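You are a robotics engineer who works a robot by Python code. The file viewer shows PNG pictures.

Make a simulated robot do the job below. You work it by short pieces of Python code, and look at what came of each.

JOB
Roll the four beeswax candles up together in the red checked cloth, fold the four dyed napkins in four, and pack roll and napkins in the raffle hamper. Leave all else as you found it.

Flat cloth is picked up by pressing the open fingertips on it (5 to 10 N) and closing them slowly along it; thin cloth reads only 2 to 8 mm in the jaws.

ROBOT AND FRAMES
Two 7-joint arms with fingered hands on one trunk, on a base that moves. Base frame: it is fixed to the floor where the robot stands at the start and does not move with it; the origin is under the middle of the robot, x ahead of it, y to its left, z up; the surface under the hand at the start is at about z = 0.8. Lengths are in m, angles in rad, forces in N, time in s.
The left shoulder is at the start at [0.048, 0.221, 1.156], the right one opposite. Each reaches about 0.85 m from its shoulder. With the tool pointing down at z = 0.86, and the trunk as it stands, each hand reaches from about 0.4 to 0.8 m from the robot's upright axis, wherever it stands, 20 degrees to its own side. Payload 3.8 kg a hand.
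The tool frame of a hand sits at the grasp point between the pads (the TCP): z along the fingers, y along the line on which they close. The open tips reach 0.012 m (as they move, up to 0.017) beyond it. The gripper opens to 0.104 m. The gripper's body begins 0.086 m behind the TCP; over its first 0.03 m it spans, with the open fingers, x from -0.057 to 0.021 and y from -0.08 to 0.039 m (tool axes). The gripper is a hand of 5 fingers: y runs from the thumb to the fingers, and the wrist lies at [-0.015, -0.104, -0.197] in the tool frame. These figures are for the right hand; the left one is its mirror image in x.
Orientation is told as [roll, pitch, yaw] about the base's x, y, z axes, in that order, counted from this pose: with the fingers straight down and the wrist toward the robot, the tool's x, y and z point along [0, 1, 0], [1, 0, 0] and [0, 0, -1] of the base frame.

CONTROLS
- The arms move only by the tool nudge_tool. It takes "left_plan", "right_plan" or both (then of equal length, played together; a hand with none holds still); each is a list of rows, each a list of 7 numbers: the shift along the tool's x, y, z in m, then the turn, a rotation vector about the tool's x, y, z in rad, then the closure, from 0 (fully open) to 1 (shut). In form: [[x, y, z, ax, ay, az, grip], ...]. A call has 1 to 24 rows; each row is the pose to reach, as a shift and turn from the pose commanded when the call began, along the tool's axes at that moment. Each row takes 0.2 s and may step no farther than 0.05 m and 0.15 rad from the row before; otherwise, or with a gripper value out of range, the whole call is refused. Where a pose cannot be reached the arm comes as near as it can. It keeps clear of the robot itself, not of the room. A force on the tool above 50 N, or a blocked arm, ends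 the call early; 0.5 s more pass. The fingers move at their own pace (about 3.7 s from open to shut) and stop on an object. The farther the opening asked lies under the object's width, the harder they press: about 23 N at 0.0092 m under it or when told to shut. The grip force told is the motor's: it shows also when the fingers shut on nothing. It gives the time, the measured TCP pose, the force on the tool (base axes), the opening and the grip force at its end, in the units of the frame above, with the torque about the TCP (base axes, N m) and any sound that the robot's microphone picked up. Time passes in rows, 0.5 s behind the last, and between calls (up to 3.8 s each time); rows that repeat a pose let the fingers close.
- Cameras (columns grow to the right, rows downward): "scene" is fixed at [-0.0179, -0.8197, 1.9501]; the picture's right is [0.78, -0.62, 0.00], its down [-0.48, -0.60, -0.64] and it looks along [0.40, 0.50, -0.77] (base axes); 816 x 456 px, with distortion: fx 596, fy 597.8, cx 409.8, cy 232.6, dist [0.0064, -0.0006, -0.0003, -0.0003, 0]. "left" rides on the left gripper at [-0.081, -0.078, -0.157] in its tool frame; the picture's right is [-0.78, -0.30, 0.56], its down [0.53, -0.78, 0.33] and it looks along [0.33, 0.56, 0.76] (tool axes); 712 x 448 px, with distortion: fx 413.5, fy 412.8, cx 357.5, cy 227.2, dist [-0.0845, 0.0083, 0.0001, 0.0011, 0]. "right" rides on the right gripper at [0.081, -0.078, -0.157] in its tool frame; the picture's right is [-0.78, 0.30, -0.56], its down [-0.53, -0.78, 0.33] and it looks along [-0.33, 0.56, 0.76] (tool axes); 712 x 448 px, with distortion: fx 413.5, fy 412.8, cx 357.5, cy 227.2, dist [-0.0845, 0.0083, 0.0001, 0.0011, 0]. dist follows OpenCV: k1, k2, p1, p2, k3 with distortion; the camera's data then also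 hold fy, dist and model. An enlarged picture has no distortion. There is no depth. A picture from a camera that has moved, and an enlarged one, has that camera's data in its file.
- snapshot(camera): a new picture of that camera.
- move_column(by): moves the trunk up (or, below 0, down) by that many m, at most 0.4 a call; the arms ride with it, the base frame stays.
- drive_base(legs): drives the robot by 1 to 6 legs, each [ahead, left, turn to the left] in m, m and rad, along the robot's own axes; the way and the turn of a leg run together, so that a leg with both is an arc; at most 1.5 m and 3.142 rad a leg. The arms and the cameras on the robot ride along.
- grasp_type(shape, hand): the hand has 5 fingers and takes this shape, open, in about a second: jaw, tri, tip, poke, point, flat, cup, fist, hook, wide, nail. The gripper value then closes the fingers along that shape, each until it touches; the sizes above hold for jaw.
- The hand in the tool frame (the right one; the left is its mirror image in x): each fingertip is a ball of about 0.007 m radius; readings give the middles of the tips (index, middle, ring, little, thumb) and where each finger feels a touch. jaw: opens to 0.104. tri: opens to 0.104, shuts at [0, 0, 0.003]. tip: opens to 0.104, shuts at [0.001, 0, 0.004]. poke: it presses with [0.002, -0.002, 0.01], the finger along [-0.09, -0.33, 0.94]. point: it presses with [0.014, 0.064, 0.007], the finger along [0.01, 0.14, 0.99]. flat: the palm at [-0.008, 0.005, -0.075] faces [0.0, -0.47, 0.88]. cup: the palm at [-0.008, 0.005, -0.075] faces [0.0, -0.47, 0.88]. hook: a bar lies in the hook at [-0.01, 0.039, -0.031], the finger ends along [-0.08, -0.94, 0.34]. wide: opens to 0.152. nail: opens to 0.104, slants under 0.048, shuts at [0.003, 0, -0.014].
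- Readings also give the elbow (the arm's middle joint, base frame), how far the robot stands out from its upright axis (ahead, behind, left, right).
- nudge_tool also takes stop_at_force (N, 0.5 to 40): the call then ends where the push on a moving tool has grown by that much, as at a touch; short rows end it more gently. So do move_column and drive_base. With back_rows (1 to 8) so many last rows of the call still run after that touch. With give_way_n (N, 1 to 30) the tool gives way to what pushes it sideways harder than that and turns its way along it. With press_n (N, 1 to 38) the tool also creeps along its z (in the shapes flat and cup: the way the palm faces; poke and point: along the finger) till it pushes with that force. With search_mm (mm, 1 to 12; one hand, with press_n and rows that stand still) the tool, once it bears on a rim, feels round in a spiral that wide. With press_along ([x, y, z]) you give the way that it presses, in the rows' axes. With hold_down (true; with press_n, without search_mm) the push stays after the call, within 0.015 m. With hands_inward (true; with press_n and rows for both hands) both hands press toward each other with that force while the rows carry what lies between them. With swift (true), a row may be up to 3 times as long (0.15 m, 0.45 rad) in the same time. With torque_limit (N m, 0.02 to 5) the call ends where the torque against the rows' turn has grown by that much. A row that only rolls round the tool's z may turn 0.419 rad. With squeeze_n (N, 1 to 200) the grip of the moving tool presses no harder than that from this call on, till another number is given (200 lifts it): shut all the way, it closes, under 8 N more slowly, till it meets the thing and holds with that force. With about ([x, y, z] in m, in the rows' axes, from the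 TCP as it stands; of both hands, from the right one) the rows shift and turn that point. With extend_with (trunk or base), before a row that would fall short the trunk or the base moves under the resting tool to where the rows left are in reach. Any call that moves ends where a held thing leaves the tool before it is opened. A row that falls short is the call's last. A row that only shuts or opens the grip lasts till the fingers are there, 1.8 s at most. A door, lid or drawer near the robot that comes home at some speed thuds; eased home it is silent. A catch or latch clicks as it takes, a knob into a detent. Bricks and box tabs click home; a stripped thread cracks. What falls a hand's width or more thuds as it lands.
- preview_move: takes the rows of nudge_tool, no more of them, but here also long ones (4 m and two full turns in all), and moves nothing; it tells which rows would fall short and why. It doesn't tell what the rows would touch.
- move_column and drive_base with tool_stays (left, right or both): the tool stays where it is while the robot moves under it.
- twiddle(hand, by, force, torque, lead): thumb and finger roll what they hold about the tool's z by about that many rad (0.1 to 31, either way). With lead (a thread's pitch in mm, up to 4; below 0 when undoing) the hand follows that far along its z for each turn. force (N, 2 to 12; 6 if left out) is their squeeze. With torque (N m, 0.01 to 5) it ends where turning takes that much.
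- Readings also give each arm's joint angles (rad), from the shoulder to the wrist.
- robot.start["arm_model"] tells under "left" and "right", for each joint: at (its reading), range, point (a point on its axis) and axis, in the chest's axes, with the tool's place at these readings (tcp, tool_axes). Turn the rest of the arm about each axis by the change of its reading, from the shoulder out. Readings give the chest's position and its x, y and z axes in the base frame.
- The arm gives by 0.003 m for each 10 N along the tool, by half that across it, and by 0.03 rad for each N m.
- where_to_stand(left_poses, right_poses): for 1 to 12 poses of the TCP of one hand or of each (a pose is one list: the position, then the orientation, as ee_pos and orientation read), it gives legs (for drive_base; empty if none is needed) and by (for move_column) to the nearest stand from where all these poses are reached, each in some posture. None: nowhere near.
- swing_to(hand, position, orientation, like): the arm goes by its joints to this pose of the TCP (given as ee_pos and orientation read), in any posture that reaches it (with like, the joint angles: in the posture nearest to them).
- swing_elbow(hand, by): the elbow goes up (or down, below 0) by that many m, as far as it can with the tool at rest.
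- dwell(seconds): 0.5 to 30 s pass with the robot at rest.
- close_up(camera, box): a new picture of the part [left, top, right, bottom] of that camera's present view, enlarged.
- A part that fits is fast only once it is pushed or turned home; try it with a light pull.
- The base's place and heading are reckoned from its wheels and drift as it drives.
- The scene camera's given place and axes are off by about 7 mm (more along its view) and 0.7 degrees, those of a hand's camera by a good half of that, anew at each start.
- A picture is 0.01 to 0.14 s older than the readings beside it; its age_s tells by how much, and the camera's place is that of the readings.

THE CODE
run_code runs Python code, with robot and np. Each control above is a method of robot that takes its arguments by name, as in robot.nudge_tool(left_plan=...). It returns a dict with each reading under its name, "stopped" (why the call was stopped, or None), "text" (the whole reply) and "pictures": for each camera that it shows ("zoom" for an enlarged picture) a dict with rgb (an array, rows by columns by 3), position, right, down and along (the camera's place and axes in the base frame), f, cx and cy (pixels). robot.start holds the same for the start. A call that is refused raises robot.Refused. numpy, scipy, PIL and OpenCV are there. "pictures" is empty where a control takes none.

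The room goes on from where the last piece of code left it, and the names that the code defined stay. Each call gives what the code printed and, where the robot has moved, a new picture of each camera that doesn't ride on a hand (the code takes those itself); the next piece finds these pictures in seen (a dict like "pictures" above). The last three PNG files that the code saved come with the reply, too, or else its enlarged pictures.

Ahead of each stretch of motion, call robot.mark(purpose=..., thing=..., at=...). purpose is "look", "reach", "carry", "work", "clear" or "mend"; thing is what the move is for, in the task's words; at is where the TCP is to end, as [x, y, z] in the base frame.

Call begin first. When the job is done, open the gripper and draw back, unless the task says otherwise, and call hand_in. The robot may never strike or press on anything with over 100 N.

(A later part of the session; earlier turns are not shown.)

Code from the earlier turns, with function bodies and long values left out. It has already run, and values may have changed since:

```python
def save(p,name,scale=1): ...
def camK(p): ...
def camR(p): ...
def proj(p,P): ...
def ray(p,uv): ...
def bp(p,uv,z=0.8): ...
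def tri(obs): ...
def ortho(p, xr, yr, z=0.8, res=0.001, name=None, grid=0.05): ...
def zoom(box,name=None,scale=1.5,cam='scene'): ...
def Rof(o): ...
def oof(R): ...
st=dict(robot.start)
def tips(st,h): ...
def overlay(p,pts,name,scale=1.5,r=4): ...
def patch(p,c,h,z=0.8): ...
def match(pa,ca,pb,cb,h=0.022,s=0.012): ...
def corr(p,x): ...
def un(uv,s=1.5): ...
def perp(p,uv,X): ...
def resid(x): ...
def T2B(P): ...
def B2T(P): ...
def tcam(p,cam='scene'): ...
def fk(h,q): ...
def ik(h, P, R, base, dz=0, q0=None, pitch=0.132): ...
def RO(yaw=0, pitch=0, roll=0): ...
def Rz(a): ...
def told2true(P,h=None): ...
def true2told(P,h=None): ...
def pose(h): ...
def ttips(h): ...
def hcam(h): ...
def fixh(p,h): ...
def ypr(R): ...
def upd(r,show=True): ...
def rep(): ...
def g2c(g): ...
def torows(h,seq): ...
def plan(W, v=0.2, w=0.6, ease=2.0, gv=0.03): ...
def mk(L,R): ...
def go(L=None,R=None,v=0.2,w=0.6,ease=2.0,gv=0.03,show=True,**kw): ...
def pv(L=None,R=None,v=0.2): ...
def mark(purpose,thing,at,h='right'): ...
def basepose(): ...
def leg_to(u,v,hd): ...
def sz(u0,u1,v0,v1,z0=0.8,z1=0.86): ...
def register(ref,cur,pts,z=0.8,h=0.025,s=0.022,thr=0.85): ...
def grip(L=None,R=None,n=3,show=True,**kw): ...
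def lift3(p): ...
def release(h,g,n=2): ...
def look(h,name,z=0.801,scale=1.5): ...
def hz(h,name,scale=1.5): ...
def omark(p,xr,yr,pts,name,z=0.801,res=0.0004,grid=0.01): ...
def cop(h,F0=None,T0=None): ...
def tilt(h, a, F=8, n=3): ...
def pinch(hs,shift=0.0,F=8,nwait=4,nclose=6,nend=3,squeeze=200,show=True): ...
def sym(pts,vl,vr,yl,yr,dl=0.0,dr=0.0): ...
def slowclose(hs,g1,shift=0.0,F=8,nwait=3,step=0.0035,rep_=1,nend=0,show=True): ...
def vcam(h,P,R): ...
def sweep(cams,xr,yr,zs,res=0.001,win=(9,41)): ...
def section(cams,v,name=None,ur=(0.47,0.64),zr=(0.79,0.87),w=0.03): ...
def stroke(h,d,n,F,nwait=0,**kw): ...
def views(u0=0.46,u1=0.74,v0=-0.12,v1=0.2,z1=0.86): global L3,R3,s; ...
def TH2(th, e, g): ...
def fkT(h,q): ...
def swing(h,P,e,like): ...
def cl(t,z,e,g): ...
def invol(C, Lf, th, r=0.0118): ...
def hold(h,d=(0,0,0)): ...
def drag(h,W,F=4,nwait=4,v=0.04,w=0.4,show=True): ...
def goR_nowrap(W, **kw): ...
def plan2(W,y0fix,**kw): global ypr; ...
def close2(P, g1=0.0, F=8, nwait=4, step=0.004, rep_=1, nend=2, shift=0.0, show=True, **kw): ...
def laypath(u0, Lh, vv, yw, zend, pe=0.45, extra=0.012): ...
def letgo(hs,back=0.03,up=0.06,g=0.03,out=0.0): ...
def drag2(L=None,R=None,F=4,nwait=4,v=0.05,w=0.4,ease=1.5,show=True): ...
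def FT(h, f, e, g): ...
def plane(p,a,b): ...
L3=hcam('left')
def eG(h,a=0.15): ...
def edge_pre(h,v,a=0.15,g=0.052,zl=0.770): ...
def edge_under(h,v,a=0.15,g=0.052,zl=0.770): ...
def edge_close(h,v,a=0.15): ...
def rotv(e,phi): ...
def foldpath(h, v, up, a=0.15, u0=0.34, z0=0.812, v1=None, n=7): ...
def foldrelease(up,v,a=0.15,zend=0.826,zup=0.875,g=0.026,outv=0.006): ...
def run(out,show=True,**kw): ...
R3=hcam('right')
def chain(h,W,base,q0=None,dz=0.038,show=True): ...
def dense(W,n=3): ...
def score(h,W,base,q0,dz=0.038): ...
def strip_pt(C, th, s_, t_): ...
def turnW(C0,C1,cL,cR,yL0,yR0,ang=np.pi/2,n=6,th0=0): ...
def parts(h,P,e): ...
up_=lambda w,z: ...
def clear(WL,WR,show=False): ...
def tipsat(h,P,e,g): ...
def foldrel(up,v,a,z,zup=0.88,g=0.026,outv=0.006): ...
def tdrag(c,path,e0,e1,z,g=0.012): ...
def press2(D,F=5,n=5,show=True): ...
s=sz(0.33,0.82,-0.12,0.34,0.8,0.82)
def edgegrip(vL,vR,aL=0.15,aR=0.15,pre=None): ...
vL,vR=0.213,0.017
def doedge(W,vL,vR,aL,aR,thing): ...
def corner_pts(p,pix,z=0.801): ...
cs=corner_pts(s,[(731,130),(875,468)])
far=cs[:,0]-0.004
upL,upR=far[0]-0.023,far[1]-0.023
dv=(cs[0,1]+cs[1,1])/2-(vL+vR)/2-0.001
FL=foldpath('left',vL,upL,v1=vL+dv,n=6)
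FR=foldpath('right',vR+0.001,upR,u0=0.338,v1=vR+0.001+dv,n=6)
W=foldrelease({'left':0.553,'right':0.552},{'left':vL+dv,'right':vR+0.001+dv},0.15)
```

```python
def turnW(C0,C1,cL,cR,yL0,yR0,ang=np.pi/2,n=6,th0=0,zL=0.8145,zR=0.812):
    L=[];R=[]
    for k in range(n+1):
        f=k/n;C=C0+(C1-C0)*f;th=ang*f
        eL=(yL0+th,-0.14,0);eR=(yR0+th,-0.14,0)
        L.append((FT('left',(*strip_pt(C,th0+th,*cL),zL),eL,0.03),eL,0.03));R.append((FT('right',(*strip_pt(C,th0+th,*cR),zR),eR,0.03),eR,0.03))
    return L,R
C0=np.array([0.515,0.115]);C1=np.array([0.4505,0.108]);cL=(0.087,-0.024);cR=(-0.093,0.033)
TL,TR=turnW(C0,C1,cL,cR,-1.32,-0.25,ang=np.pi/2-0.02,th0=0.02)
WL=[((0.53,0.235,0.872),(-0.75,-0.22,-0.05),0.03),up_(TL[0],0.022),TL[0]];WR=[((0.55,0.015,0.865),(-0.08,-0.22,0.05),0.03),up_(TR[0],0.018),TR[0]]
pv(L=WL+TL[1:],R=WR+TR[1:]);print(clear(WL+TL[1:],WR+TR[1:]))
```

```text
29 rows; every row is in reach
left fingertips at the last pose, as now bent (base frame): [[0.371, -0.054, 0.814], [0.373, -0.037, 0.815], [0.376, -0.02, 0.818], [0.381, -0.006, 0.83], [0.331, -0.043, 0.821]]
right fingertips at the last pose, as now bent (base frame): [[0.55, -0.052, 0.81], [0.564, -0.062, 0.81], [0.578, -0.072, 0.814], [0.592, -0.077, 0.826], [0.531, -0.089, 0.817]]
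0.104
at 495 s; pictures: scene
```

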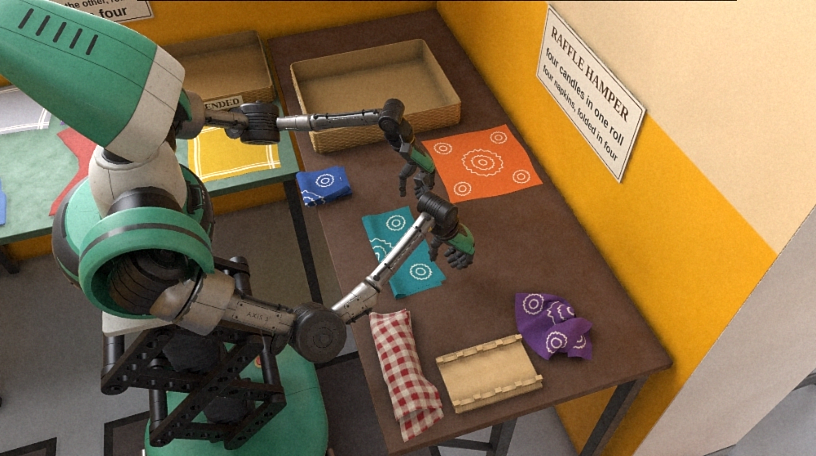

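```python
def doturn(WL,WR,TL,TR,thing):
    mark('reach',thing,TL[0][0],'left')
    r=go(WL,WR,v=[0.15,0.15,0.06],w=0.8,show=False)
    if r['stopped']: return r
    F0={h:B2T(st[h+'_ft_force']) for h in('left','right')}
    mark('work',thing,TL[-1][0],'left')
    r=press2({'left':(0,0,-0.001),'right':(0,0,-0.001)},F=5,n=4)
    dF=[B2T(st[h+'_ft_force'])[2]-F0[h][2] for h in('left','right')];print(dF,F0)
    if min(dF)>2:
        dl=pose('left')[0][2]-TL[0][0][2];dr=pose('right')[0][2]-TR[0][0][2]
        r=drag2([up_(w,dl) for w in TL[1:]],[up_(w,dr) for w in TR[1:]],F=5,nwait=0,v=0.05,w=0.45)
    return r
r=doturn(WL,WR,TL,TR,'teal napkin')
views(0.3,0.62,-0.05,0.28,0.82)
omark(L3,(0.29,0.62),(0.0,0.22),[],'a.png',z=0.803,res=0.0004,grid=0.02)
omark(R3,(0.29,0.62),(0.0,0.22),[],'b.png',z=0.802,res=0.0004,grid=0.02)
```

```text
t 499.5 stopped None
  left [0.4814 0.2215 0.8185] ypr [-1.318 -0.141  0.002] F [-0.1  0.7  1.9] gap 0.0305 gf 0.0
  right [0.5301 0.0306 0.8138] ypr [-0.244 -0.135  0.003] F [-0.5 -0.5  5.7] gap 0.0293 gf 0.1
  | left_mean force: [0.09, 0.67, 1.84] | right_mean force: [-0.34, -0.14, 3.97] | left joints allow a turn about the tool's z of: [2.443, -2.443] | right joints allow a turn about the tool's z of: [1.571, -2.269]
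[np.float64(0.09999999999999987), np.float64(5.9)] {'left': array([-0.0614,  0.7254,  1.8   ]), 'right': array([-0.3289,  0.303 , -0.2   ])}
at 500 s; pictures: scene, c.png, a.png, b.png
```

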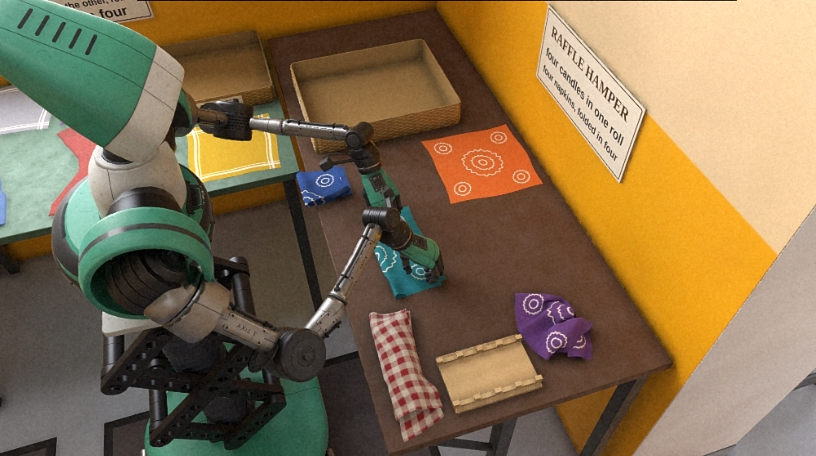

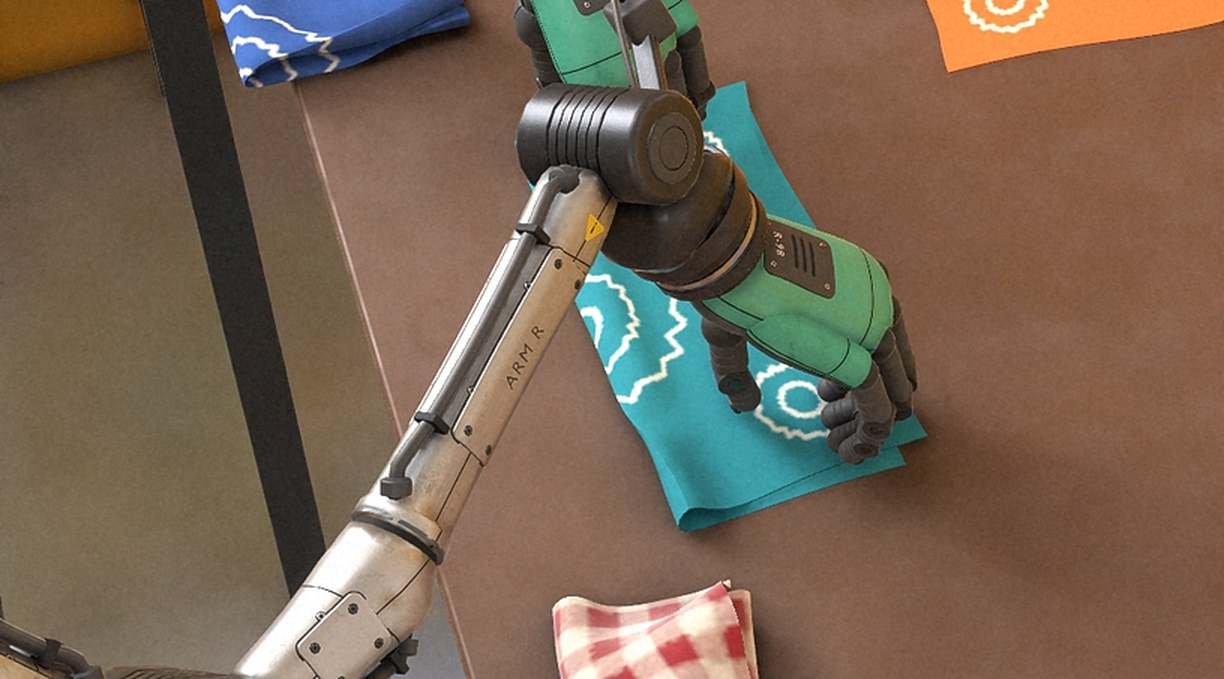

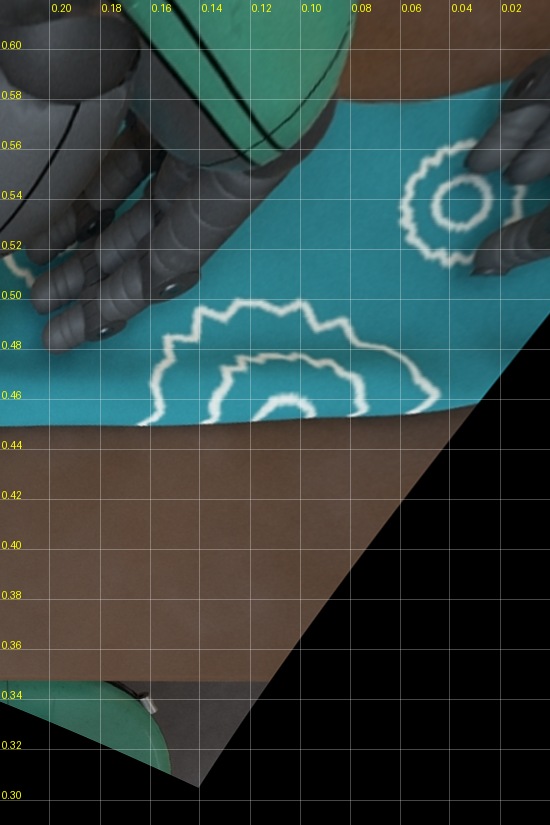

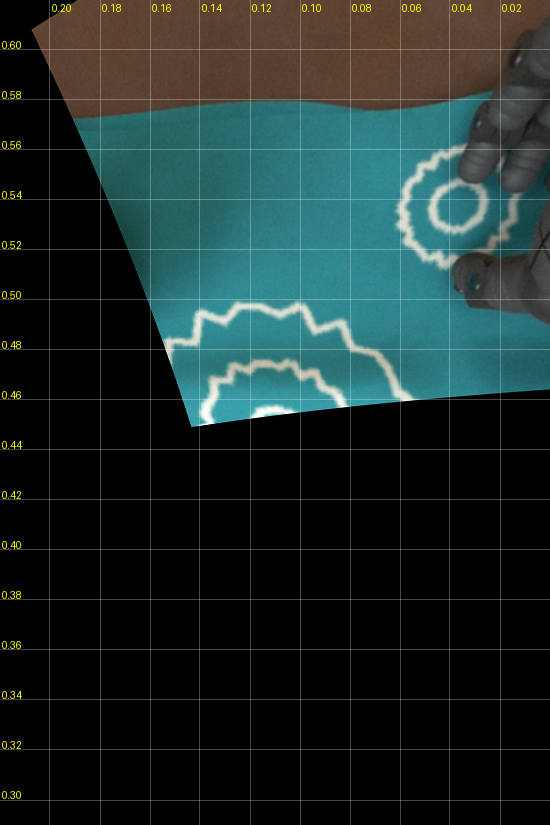

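```python
r=press2({'left':(0,0,-0.002),'right':(0,0,0)},F=5.5,n=2)
if B2T(st['left_ft_force'])[2]>4:
    dl=pose('left')[0][2]-TL[0][0][2];dr=pose('right')[0][2]-TR[0][0][2]
    r=drag2([up_(w,dl) for w in TL[1:]],[up_(w,dr) for w in TR[1:]],F=5.5,nwait=0,v=0.05,w=0.45)
views(0.3,0.62,-0.05,0.28,0.82)
omark(L3,(0.29,0.62),(0.0,0.22),[],'a.png',z=0.803,res=0.0004,grid=0.02)
omark(R3,(0.29,0.62),(0.0,0.22),[],'b.png',z=0.802,res=0.0004,grid=0.02)
```

```text
t 500.3 stopped None
  left [0.4816 0.2208 0.8179] ypr [-1.316 -0.136  0.004] F [1.  0.1 6.5] gap 0.0305 gf 0.0
  right [0.5296 0.0308 0.8139] ypr [-0.242 -0.133  0.002] F [-1.4 -0.2  6.2] gap 0.0297 gf 0.0
  | left joints allow a turn about the tool's z of: [2.443, -2.443] | right joints allow a turn about the tool's z of: [1.571, -2.269]
t 505.5 stopped None
  left [0.3433 0.0781 0.8159] ypr [ 0.234 -0.134 -0.002] F [1.1 1.9 7.8] gap 0.0293 gf 0.0
  right [0.5351 0.1213 0.8138] ypr [ 1.297 -0.138  0.004] F [ 0.7 -1.   4.7] gap 0.0297 gf 0.2
  | left joints allow a turn about the tool's z of: [2.967, -0.349] | right joints allow a turn about the tool's z of: [1.92, -0.698]
at 506 s; pictures: scene, c.png, a.png, b.png
```

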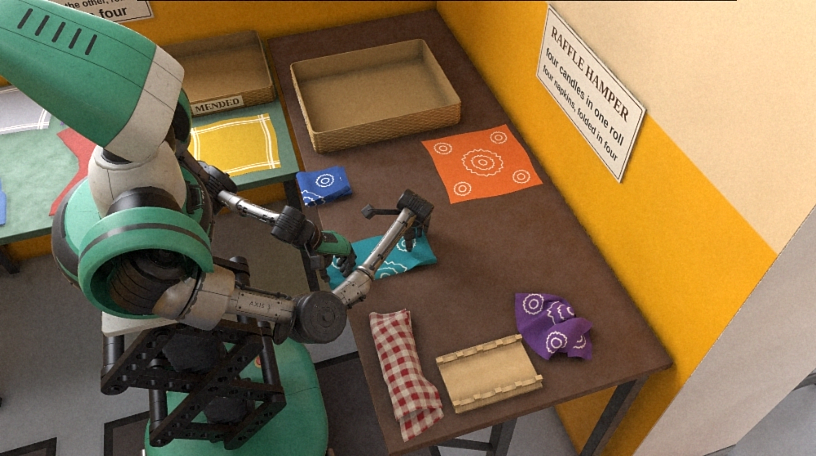

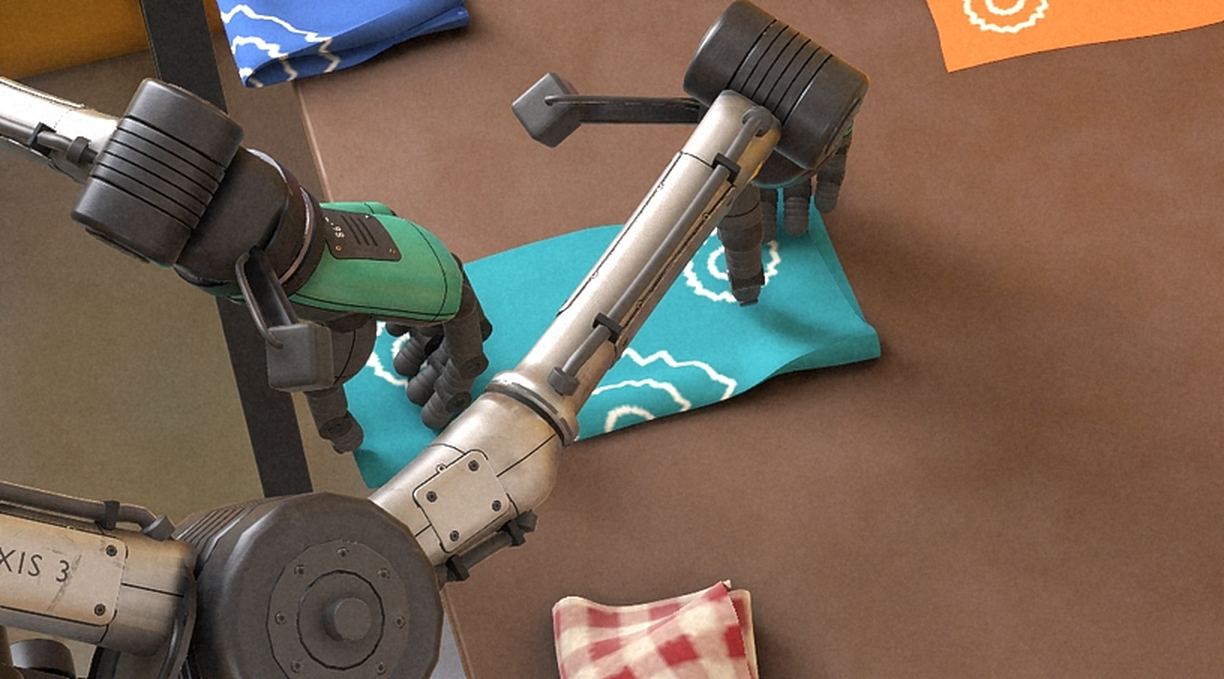

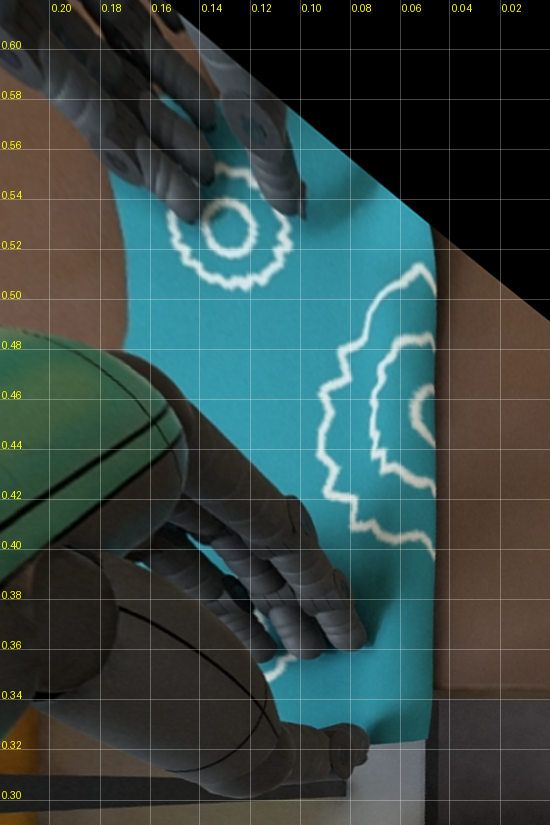

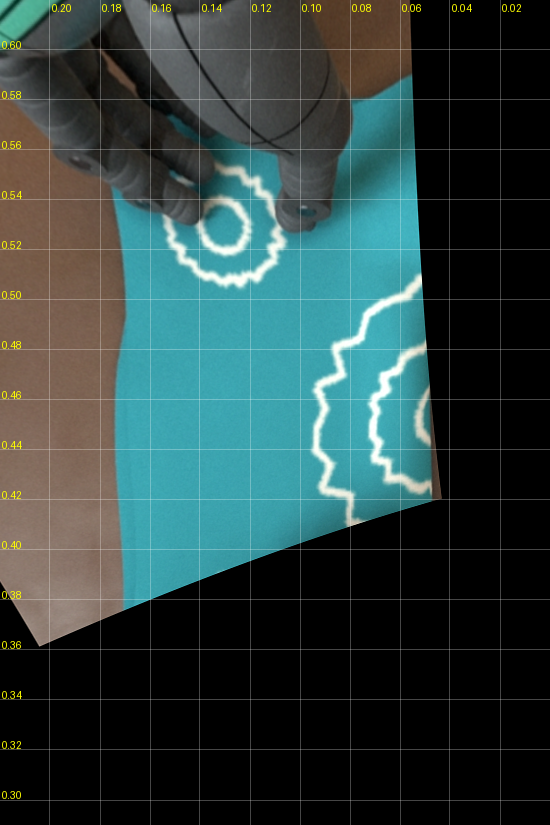

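```python
aL=aR=0.47;vL,vR=0.1535,0.0675
def transit(vL,vR,aL,aR):
    pl=pose('left')[0];pr=pose('right')[0]
    WL=[(pl+[0,0.005,0.02],(0.18,-0.1,0),0.032),((0.335,vL-0.015,0.852),(-0.2,0.25,0),0.042),((0.33,vL-0.006,0.848),(-aL+0.02,0.55,0),0.05)]
    WR=[(pr+[-0.003,0,0.025],(1.25,-0.1,0),0.032),((0.46,vR+0.01,0.865),(0.95,0.2,0),0.042),((0.36,vR+0.005,0.858),(aR+0.15,0.55,0),0.05)]
    return WL+edge_pre('left',vL,aL)[:1],WR+edge_pre('right',vR,aR)[:1]
WL,WR=transit(vL,vR,aL,aR)
pL=edge_pre('left',vL,aL);pR=edge_pre('right',vR,aR)
pv(WL+pL[1:],WR+pR[1:]);print(clear(WL+pL[1:],WR+pR[1:]))
print(score('left',WL+pL[1:]+edge_close('left',vL,aL)[-1:]+foldpath('left',vL,0.555,aL),basepose(),np.array(st['left_joint angles'])))
print(score('right',WR+pR[1:]+edge_close('right',vR,aR)[-1:]+foldpath('right',vR,0.555,aR),basepose(),np.array(st['right_joint angles'])))
```

```text
13 rows; every row is in reach
left fingertips at the last pose, as now bent (base frame): [[0.365, 0.006, 0.804], [0.377, 0.019, 0.805], [0.389, 0.03, 0.808], [0.395, 0.045, 0.819], [0.347, 0.035, 0.776]]
right fingertips at the last pose, as now bent (base frame): [[0.349, -0.032, 0.802], [0.351, -0.049, 0.802], [0.351, -0.067, 0.805], [0.346, -0.082, 0.815], [0.317, -0.042, 0.773]]
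0.064
err 0.000 min|q6| 0.75 margin 0.04(j4) elbow z 0.91-1.07 qend [ 1.1  0.4 -1.1  1.2  1.3 -1.2  0.4]
err 0.000 min|q6| 0.00 margin 0.11(j4) elbow z 0.90-1.01 qend [ 0.8 -0.  -0.2  1.2  0.5 -1.6  0.1]
at 506 s; pictures: scene
```

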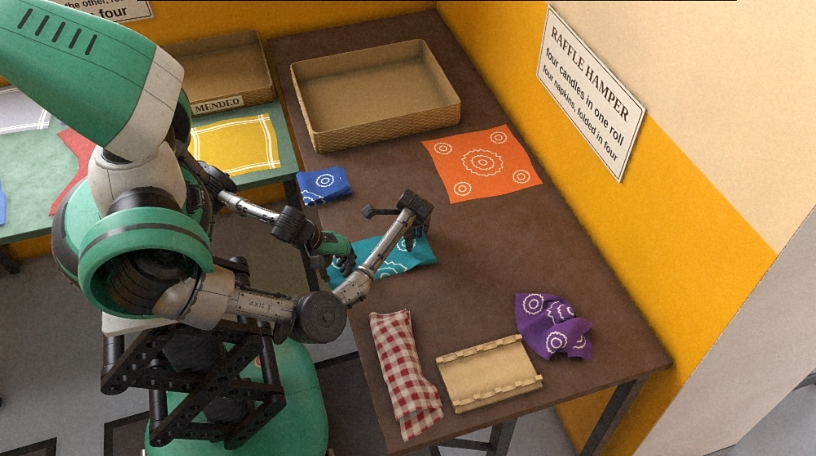

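```python
print(st['right_joint angles'],st['left_joint angles'])
chain('right',dense([(pose('right')[0],ypr(pose('right')[1]),0)]+WR+pR[1:]+edge_close('right',vR,aR)[-1:]+foldpath('right',vR,0.555,aR),2),basepose(),np.array(st['right_joint angles']));
```

```text
[0.932, 0.22, -0.935, 1.197, 1.051, -1.215, -0.623] [0.291, 0.164, -0.976, 2.026, -0.225, -1.812, 1.141]
[0.535 0.121 0.814] [ 0.95  0.25 -0.93  1.29  1.03 -1.25 -0.57] err 0.000 0.000 elbow [ 0.28 -0.17  1.01]
[0.534 0.121 0.826] [ 0.95  0.27 -0.91  1.34  1.03 -1.25 -0.53] err 0.000 0.000 elbow [ 0.27 -0.17  1.01]
[0.532 0.121 0.839] [ 0.94  0.29 -0.9   1.39  1.03 -1.26 -0.49] err 0.000 0.000 elbow [ 0.27 -0.18  1.01]
[0.496 0.099 0.852] [ 0.73  0.47 -0.8   1.74  0.96 -1.15 -0.3 ] err 0.000 0.000 elbow [ 0.22 -0.23  0.98]
[0.46  0.078 0.865] [ 0.49  0.63 -0.68  2.03  0.83 -1.   -0.12] err 0.000 0.000 elbow [ 0.16 -0.27  0.97]
[0.41  0.075 0.861] [ 0.09  0.64 -0.54  2.27  0.5  -0.8   0.04] err 0.000 0.000 elbow [ 0.07 -0.28  0.95]
[0.36  0.073 0.858] [-0.38  0.48 -0.42  2.4   0.13 -0.53  0.04] err 0.000 0.000 elbow [-0.05 -0.24  0.95]
[0.342 0.076 0.847] [-0.55  0.36 -0.41  2.38 -0.01 -0.36  0.01] err 0.000 0.000 elbow [-0.1  -0.21  0.96]
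[0.325 0.079 0.836] [-0.69  0.24 -0.41  2.33 -0.1  -0.16 -0.04] err 0.000 0.000 elbow [-0.14 -0.18  0.98]
[0.322 0.078 0.822] [-0.7   0.24 -0.4   2.27 -0.1  -0.06 -0.04] err 0.000 0.000 elbow [-0.14 -0.18  0.98]
[0.318 0.078 0.808] [-0.7   0.24 -0.39  2.2  -0.1   0.04 -0.04] err 0.000 0.000 elbow [-0.14 -0.18  0.98]
[0.321 0.078 0.802] [-0.68  0.24 -0.39  2.18 -0.09  0.05 -0.04] err 0.000 0.000 elbow [-0.14 -0.18  0.98]
[0.324 0.078 0.795] [-0.66  0.24 -0.39  2.15 -0.09  0.06 -0.03] err 0.000 0.000 elbow [-0.13 -0.18  0.97]
[0.33  0.074 0.805] [-0.66  0.25 -0.38  2.18 -0.08  0.03 -0.02] err 0.000 0.000 elbow [-0.13 -0.18  0.97]
[0.336 0.069 0.814] [-0.65  0.27 -0.37  2.21 -0.07 -0.   -0.01] err 0.000 0.000 elbow [-0.13 -0.19  0.97]
[0.349 0.068 0.83 ] [-0.6   0.29 -0.38  2.28 -0.04 -0.17  0.01] err 0.000 0.000 elbow [-0.12 -0.19  0.96]
[0.362 0.067 0.847] [-0.54  0.29 -0.37  2.34  0.01 -0.33  0.03] err 0.000 0.000 elbow [-0.1  -0.19  0.96]
[0.384 0.067 0.871] [-0.37  0.28 -0.37  2.41  0.11 -0.68  0.07] err 0.000 0.000 elbow [-0.06 -0.19  0.93]
[0.406 0.067 0.895] [-0.16  0.23 -0.35  2.41  0.21 -1.02  0.12] err 0.000 0.000 elbow [-0.   -0.17  0.91]
[0.427 0.067 0.906] [ 0.04  0.17 -0.32  2.33  0.3  -1.28  0.17] err 0.000 0.000 elbow [ 0.05 -0.16  0.9 ]
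[0.448 0.067 0.917] [ 0.22  0.12 -0.29  2.21  0.38 -1.5   0.22] err 0.000 0.000 elbow [ 0.11 -0.14  0.91]
[0.469 0.067 0.908] [ 0.36  0.08 -0.26  2.04  0.44 -1.6   0.23] err 0.000 0.000 elbow [ 0.15 -0.13  0.92]
[0.491 0.067 0.9  ] [ 0.49  0.05 -0.24  1.85  0.49 -1.68  0.25] err 0.000 0.000 elbow [ 0.18 -0.12  0.93]
[0.51  0.067 0.883] [ 0.57  0.03 -0.23  1.66  0.52 -1.69  0.23] err 0.000 0.000 elbow [ 0.2  -0.12  0.94]
[0.528 0.067 0.866] [ 0.67  0.01 -0.21  1.46  0.54 -1.69  0.22] err 0.000 0.000 elbow [ 0.23 -0.11  0.96]
[0.539 0.067 0.854] [ 0.71 -0.   -0.21  1.36  0.54 -1.66  0.2 ] err 0.000 0.000 elbow [ 0.24 -0.11  0.96]
[0.549 0.067 0.843] [ 0.75 -0.01 -0.21  1.25  0.54 -1.63  0.17] err 0.000 0.000 elbow [ 0.25 -0.11  0.97]
[0.553 0.067 0.836] [ 0.76 -0.01 -0.21  1.21  0.54 -1.6   0.16] err 0.000 0.000 elbow [ 0.25 -0.11  0.97]
[0.557 0.067 0.828] [ 0.77 -0.01 -0.21  1.18  0.54 -1.58  0.14] err 0.000 0.000 elbow [ 0.25 -0.11  0.98]
at 506 s; pictures: none, as the robot has not moved
```

```python
mark('reach','teal napkin',edge_close('left',vL,aL)[-1][0],'left')
r=go(WL,WR,v=[0.08,0.16,0.16,0.1],w=0.7)
views(0.3,0.62,-0.02,0.24,0.82)
omark(s,(0.29,0.62),(0.0,0.22),[(0.339,vL),(0.337,vR)],'a.png',z=0.802,res=0.0004,grid=0.02)
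print(st['left_joint angles'],st['right_joint angles'])
```

```text
t 509.0 stopped None
  left [0.3247 0.1414 0.8336] ypr [-0.478  0.67   0.002] F [-0.   1.2  1.7] gap 0.0515 gf 0.0
  right [0.3241 0.0773 0.833 ] ypr [ 0.468  0.675 -0.002] F [-0.1  0.3 -0.6] gap 0.0505 gf 0.1
  | left joints allow a turn about the tool's z of: [1.745, -1.396] | right joints allow a turn about the tool's z of: [0.175, -5.061]
[-0.035, 0.937, -1.044, 2.299, -1.079, -0.705, 1.539] [-0.665, 0.279, -0.419, 2.278, -0.311, -0.166, 0.218]
at 509 s; pictures: scene, b.png, c.png, a.png
```

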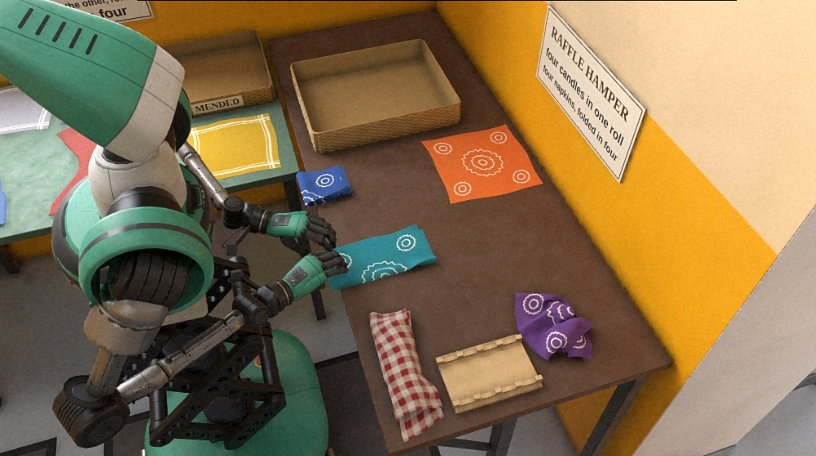

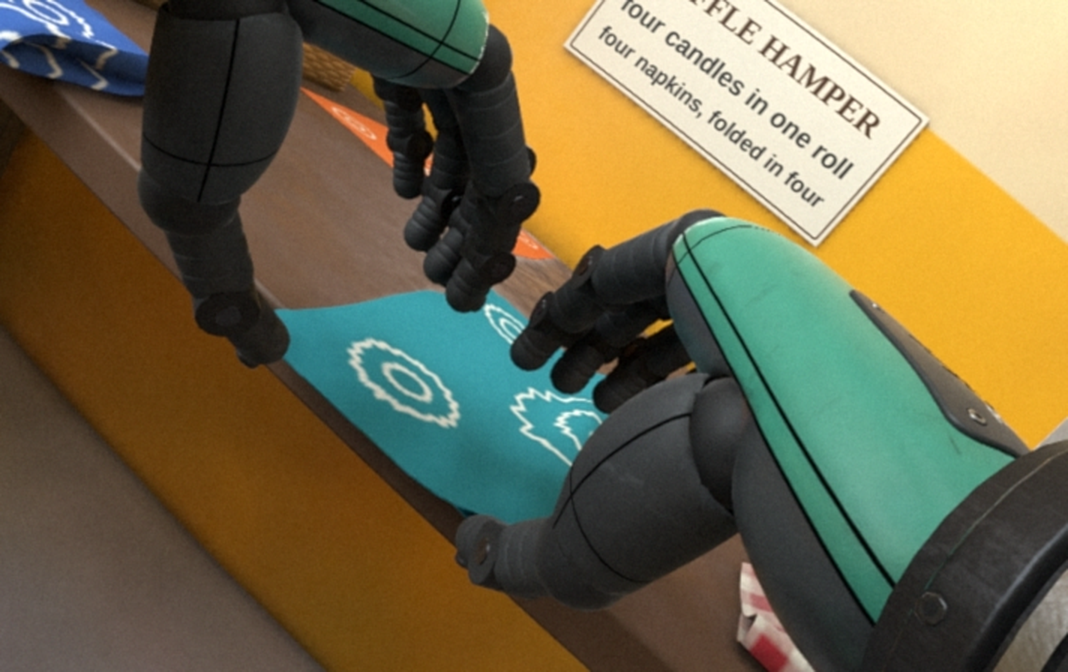

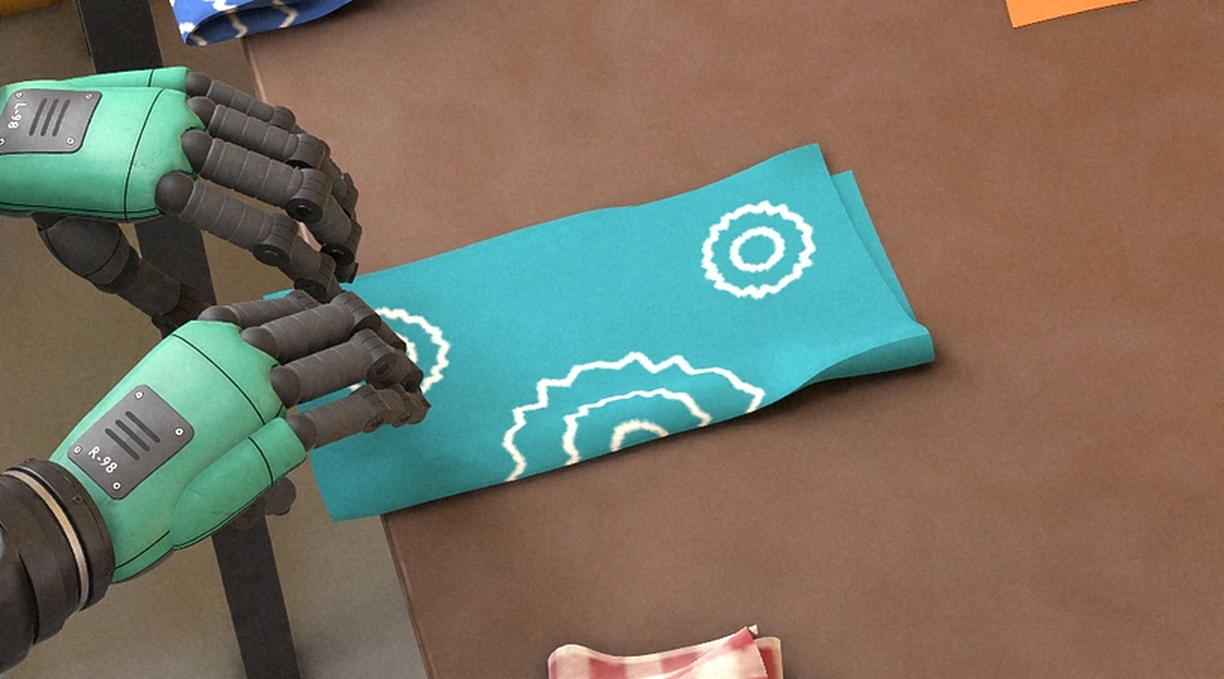

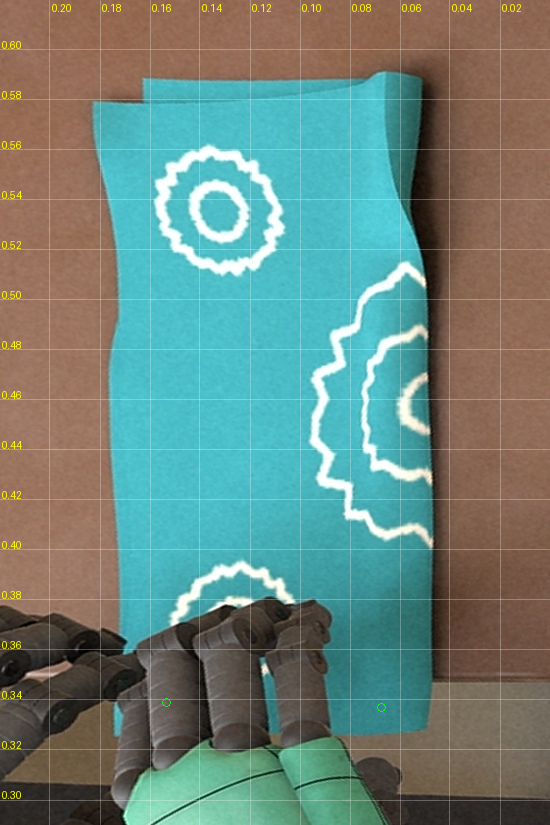

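```python
UT={'left':0.3345,'right':0.333}
W={'left':pL[1:]+edge_under('left',vL,aL),'right':pR[1:]+edge_under('right',vR,aR)}
r=doedge(W,vL,vR,aL,aR,'teal napkin')
views(0.3,0.62,-0.02,0.24,0.84)
omark(s,(0.29,0.62),(0.0,0.22),[(0.339,vL),(0.337,vR)],'c.png',z=0.802,res=0.0004,grid=0.02)
```

```text
t 511.1 stopped None
  left [0.3538 0.1436 0.8185] ypr [-0.466  0.747 -0.005] F [-0.   1.2  1.5] gap 0.0505 gf 0.0
  right [0.3532 0.0781 0.8188] ypr [0.475 0.749 0.002] F [-0.2  0.7 -0.9] gap 0.05 gf 0.0
  | left joints allow a turn about the tool's z of: [1.745, -1.571] | right joints allow a turn about the tool's z of: [0.175, -2.094]
t 515.8 stopped None
  left [0.3378 0.1523 0.8153] ypr [-0.469  0.754  0.002] F [0.1 0.7 2.8] gap 0.0 gf 23.0
  right [0.3364 0.0691 0.8142] ypr [0.468 0.75  0.002] F [-0.6  1.3  1.8] gap 0.0 gf 23.0
  | left_mean force: [0.22, 0.61, 2.92] | right_mean force: [-0.14, 1.49, 1.73] | left joints allow a turn about the tool's z of: [1.745, -1.571] | right joints allow a turn about the tool's z of: [0.175, -5.236]
at 516 s; pictures: scene, a.png, b.png, c.png
```

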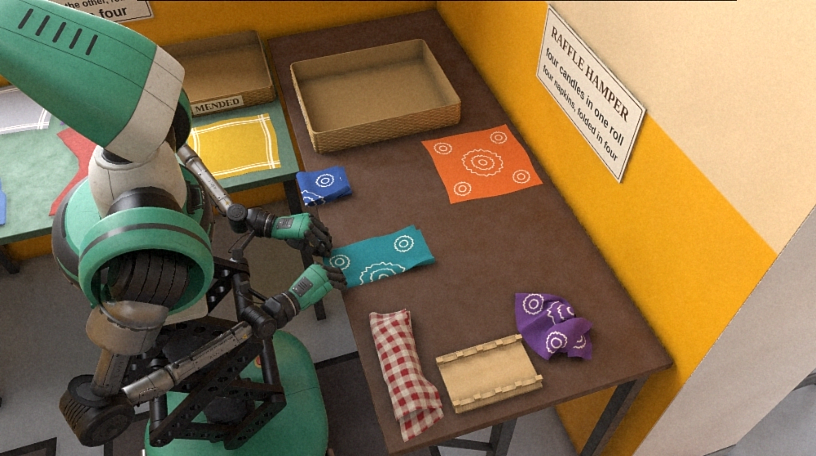

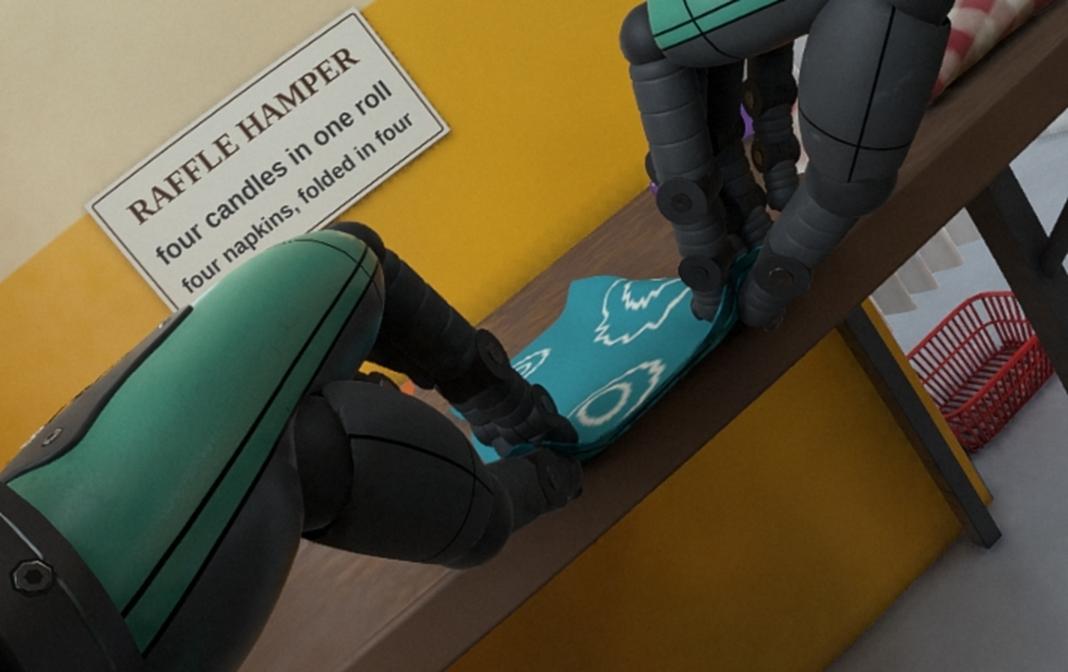

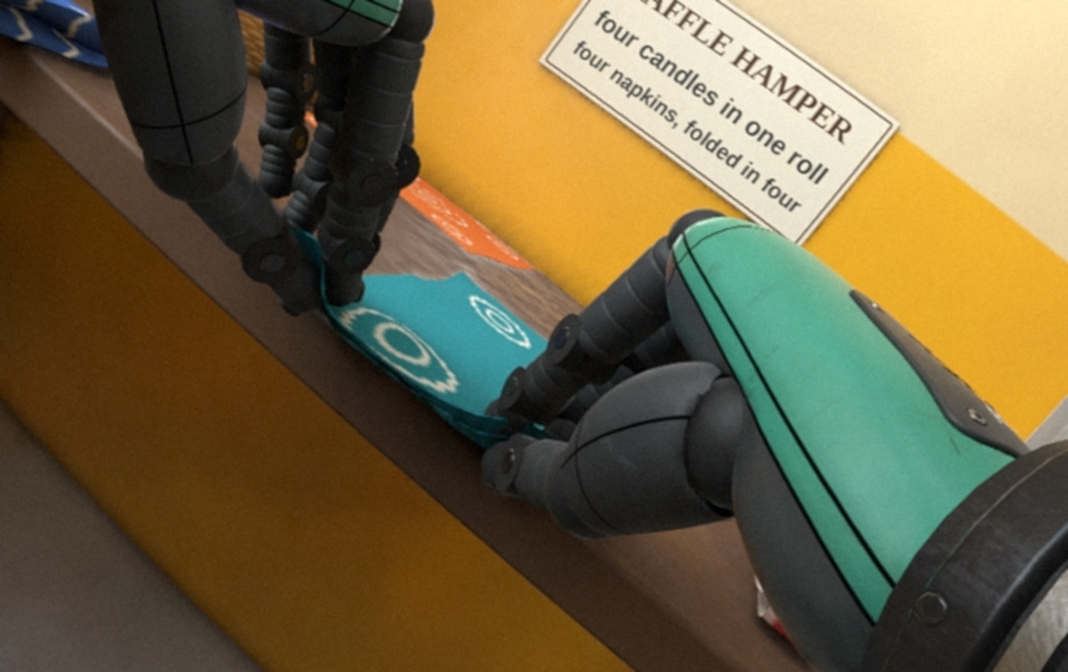

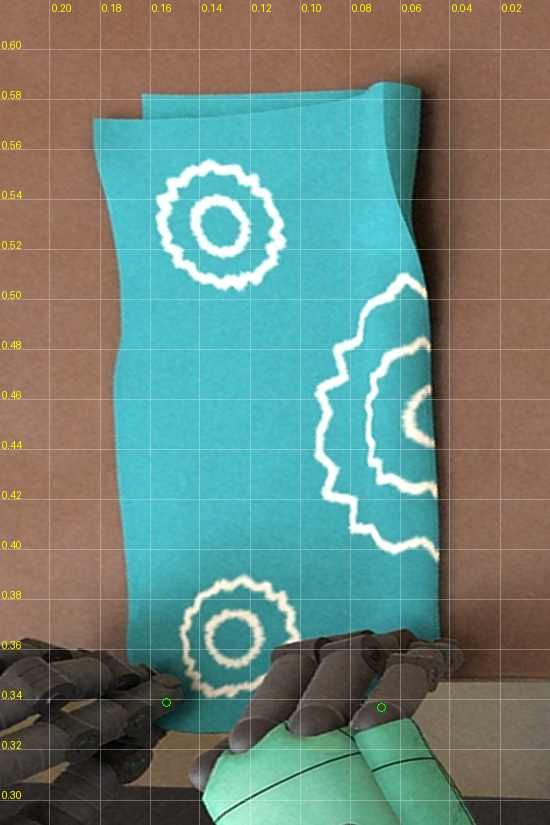

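```python
def foldrel(up,v,a,z,zup=0.88,g=0.024,outv=0.004):
    W={}
    for h in('left','right'):
        e=rotv(eG(h,a[h]),-1.25);sg=1 if h=='left' else -1
        P=np.array([up[h],v[h],z[h]]);W[h]=[(P,e,0.0),(P+[0.003,0,0.005],e,0.016),(P+[0.02,sg*outv,0.022],e,g),(np.r_[P[0]+0.022,P[1]+sg*outv*2,zup],rotv(eG(h,a[h]),-1.1),g)]
    return W
FL=foldpath('left',vL,0.549,aL,u0=0.339,v1=vL+0.002,n=6);FR=foldpath('right',vR+0.001,0.553,aR,u0=0.338,v1=vR+0.003,n=6)
W=foldrel({'left':0.553,'right':0.557},{'left':vL+0.002,'right':vR+0.003},{'left':aL,'right':aR},{'left':0.833,'right':0.836})
print(tipsat('left',*W['left'][0])[:,2],tipsat('right',*W['right'][0])[:,2],tipsat('right',*W['right'][1])[:,2])
pv(FL+W['left'],FR+W['right']);print(clear(FL+W['left'],FR+W['right']))
mark('work','teal napkin',W['left'][0][0],'left')
r=go(FL,FR,v=0.1,w=0.55)
views(0.4,0.64,-0.02,0.24,0.86)
```

```text
[0.8295 0.8222 0.8182 0.8206 0.8338] [0.8325 0.8252 0.8212 0.8236 0.8368] [0.8344 0.827  0.8229 0.8265 0.8452]
18 rows; every row is in reach
left fingertips at the last pose, as now bent (base frame): [[0.598, -0.05, 0.878], [0.602, -0.04, 0.872], [0.613, -0.023, 0.868], [0.627, -0.01, 0.873], [0.592, -0.041, 0.88]]
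right fingertips at the last pose, as now bent (base frame): [[0.568, -0.134, 0.876], [0.566, -0.152, 0.867], [0.563, -0.167, 0.866], [0.565, -0.186, 0.871], [0.556, -0.14, 0.877]]
0.085
t 519.4 stopped None
  left [0.5435 0.1558 0.8429] ypr [-0.37  -0.421 -0.488] F [-0.1 -1.5  2.1] gap 0.0 gf 22.8
  right [0.547  0.0697 0.843 ] ypr [ 0.372 -0.417  0.49 ] F [-1.2  2.8 -1.1] gap 0.0 gf 22.5
  | left joints allow a turn about the tool's z of: [0.873, -1.396] | right joints allow a turn about the tool's z of: [1.396, -0.873]
at 519 s; pictures: scene, a.png, b.png, c.png
```

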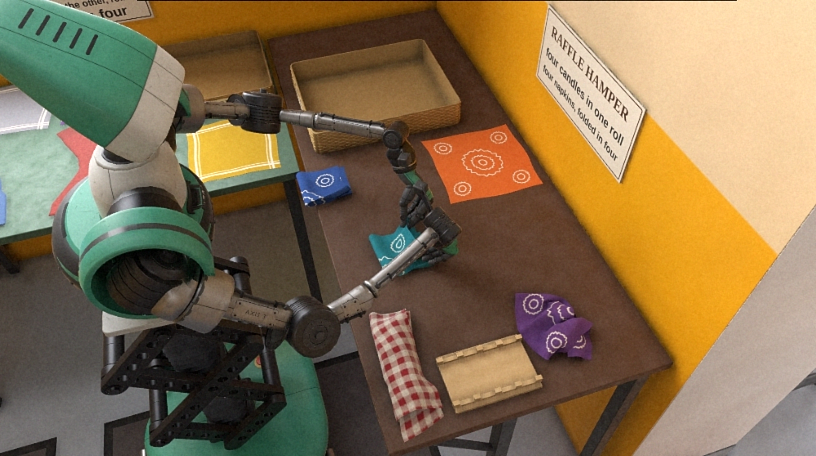

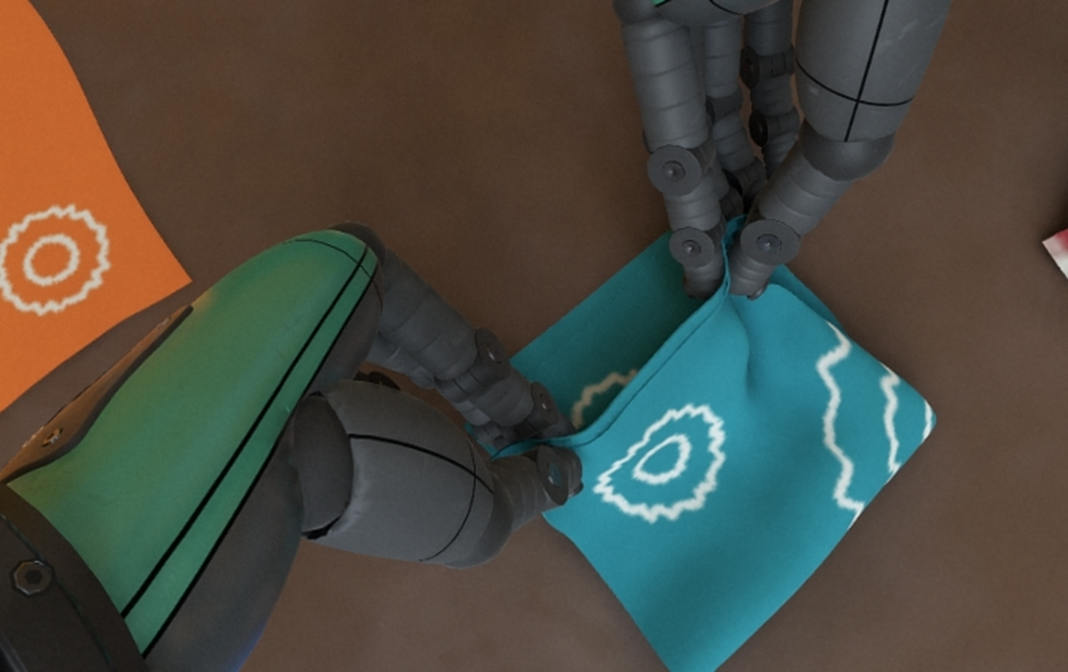

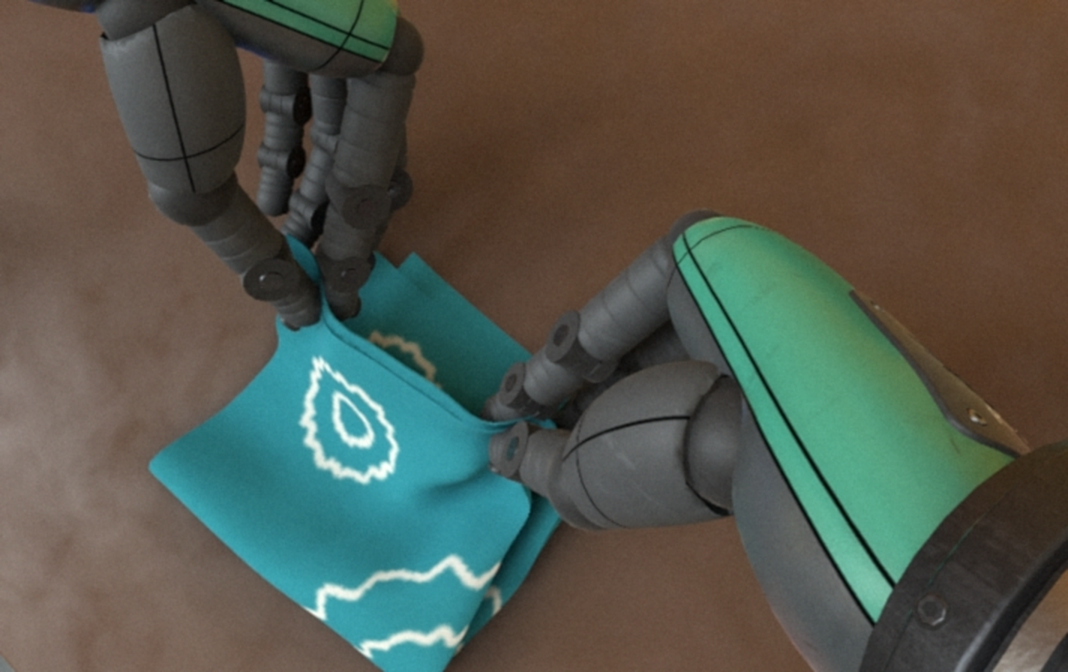

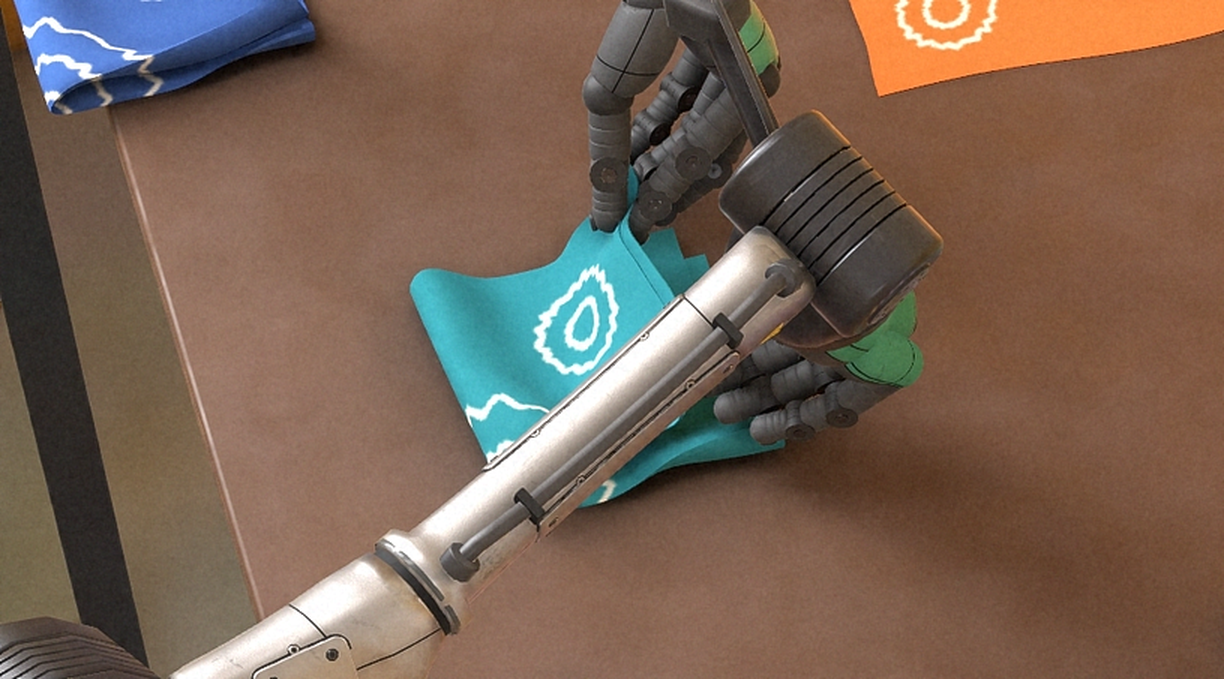

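```python
mark('clear','teal napkin',W['left'][-1][0],'left')
r=go(W['left'],W['right'],v=[0.04,0.05,0.07,0.1],gv=0.026)
views(0.4,0.64,-0.02,0.24,0.83)
omark(L3,(0.42,0.62),(0.0,0.22),[],'a.png',z=0.807,res=0.0003,grid=0.02)
```

```text
t 522.3 stopped None
  left [0.5743 0.1641 0.8816] ypr [-0.352 -0.269 -0.433] F [-0.4  0.5  1.5] gap 0.0222 gf 0.0
  right [0.5791 0.0625 0.8799] ypr [ 0.353 -0.272  0.431] F [-0.7  0.7 -0.8] gap 0.0225 gf 0.0
  | left joints allow a turn about the tool's z of: [1.047, -1.571] | right joints allow a turn about the tool's z of: [1.571, -1.047]
at 522 s; pictures: scene, b.png, c.png, a.png
```

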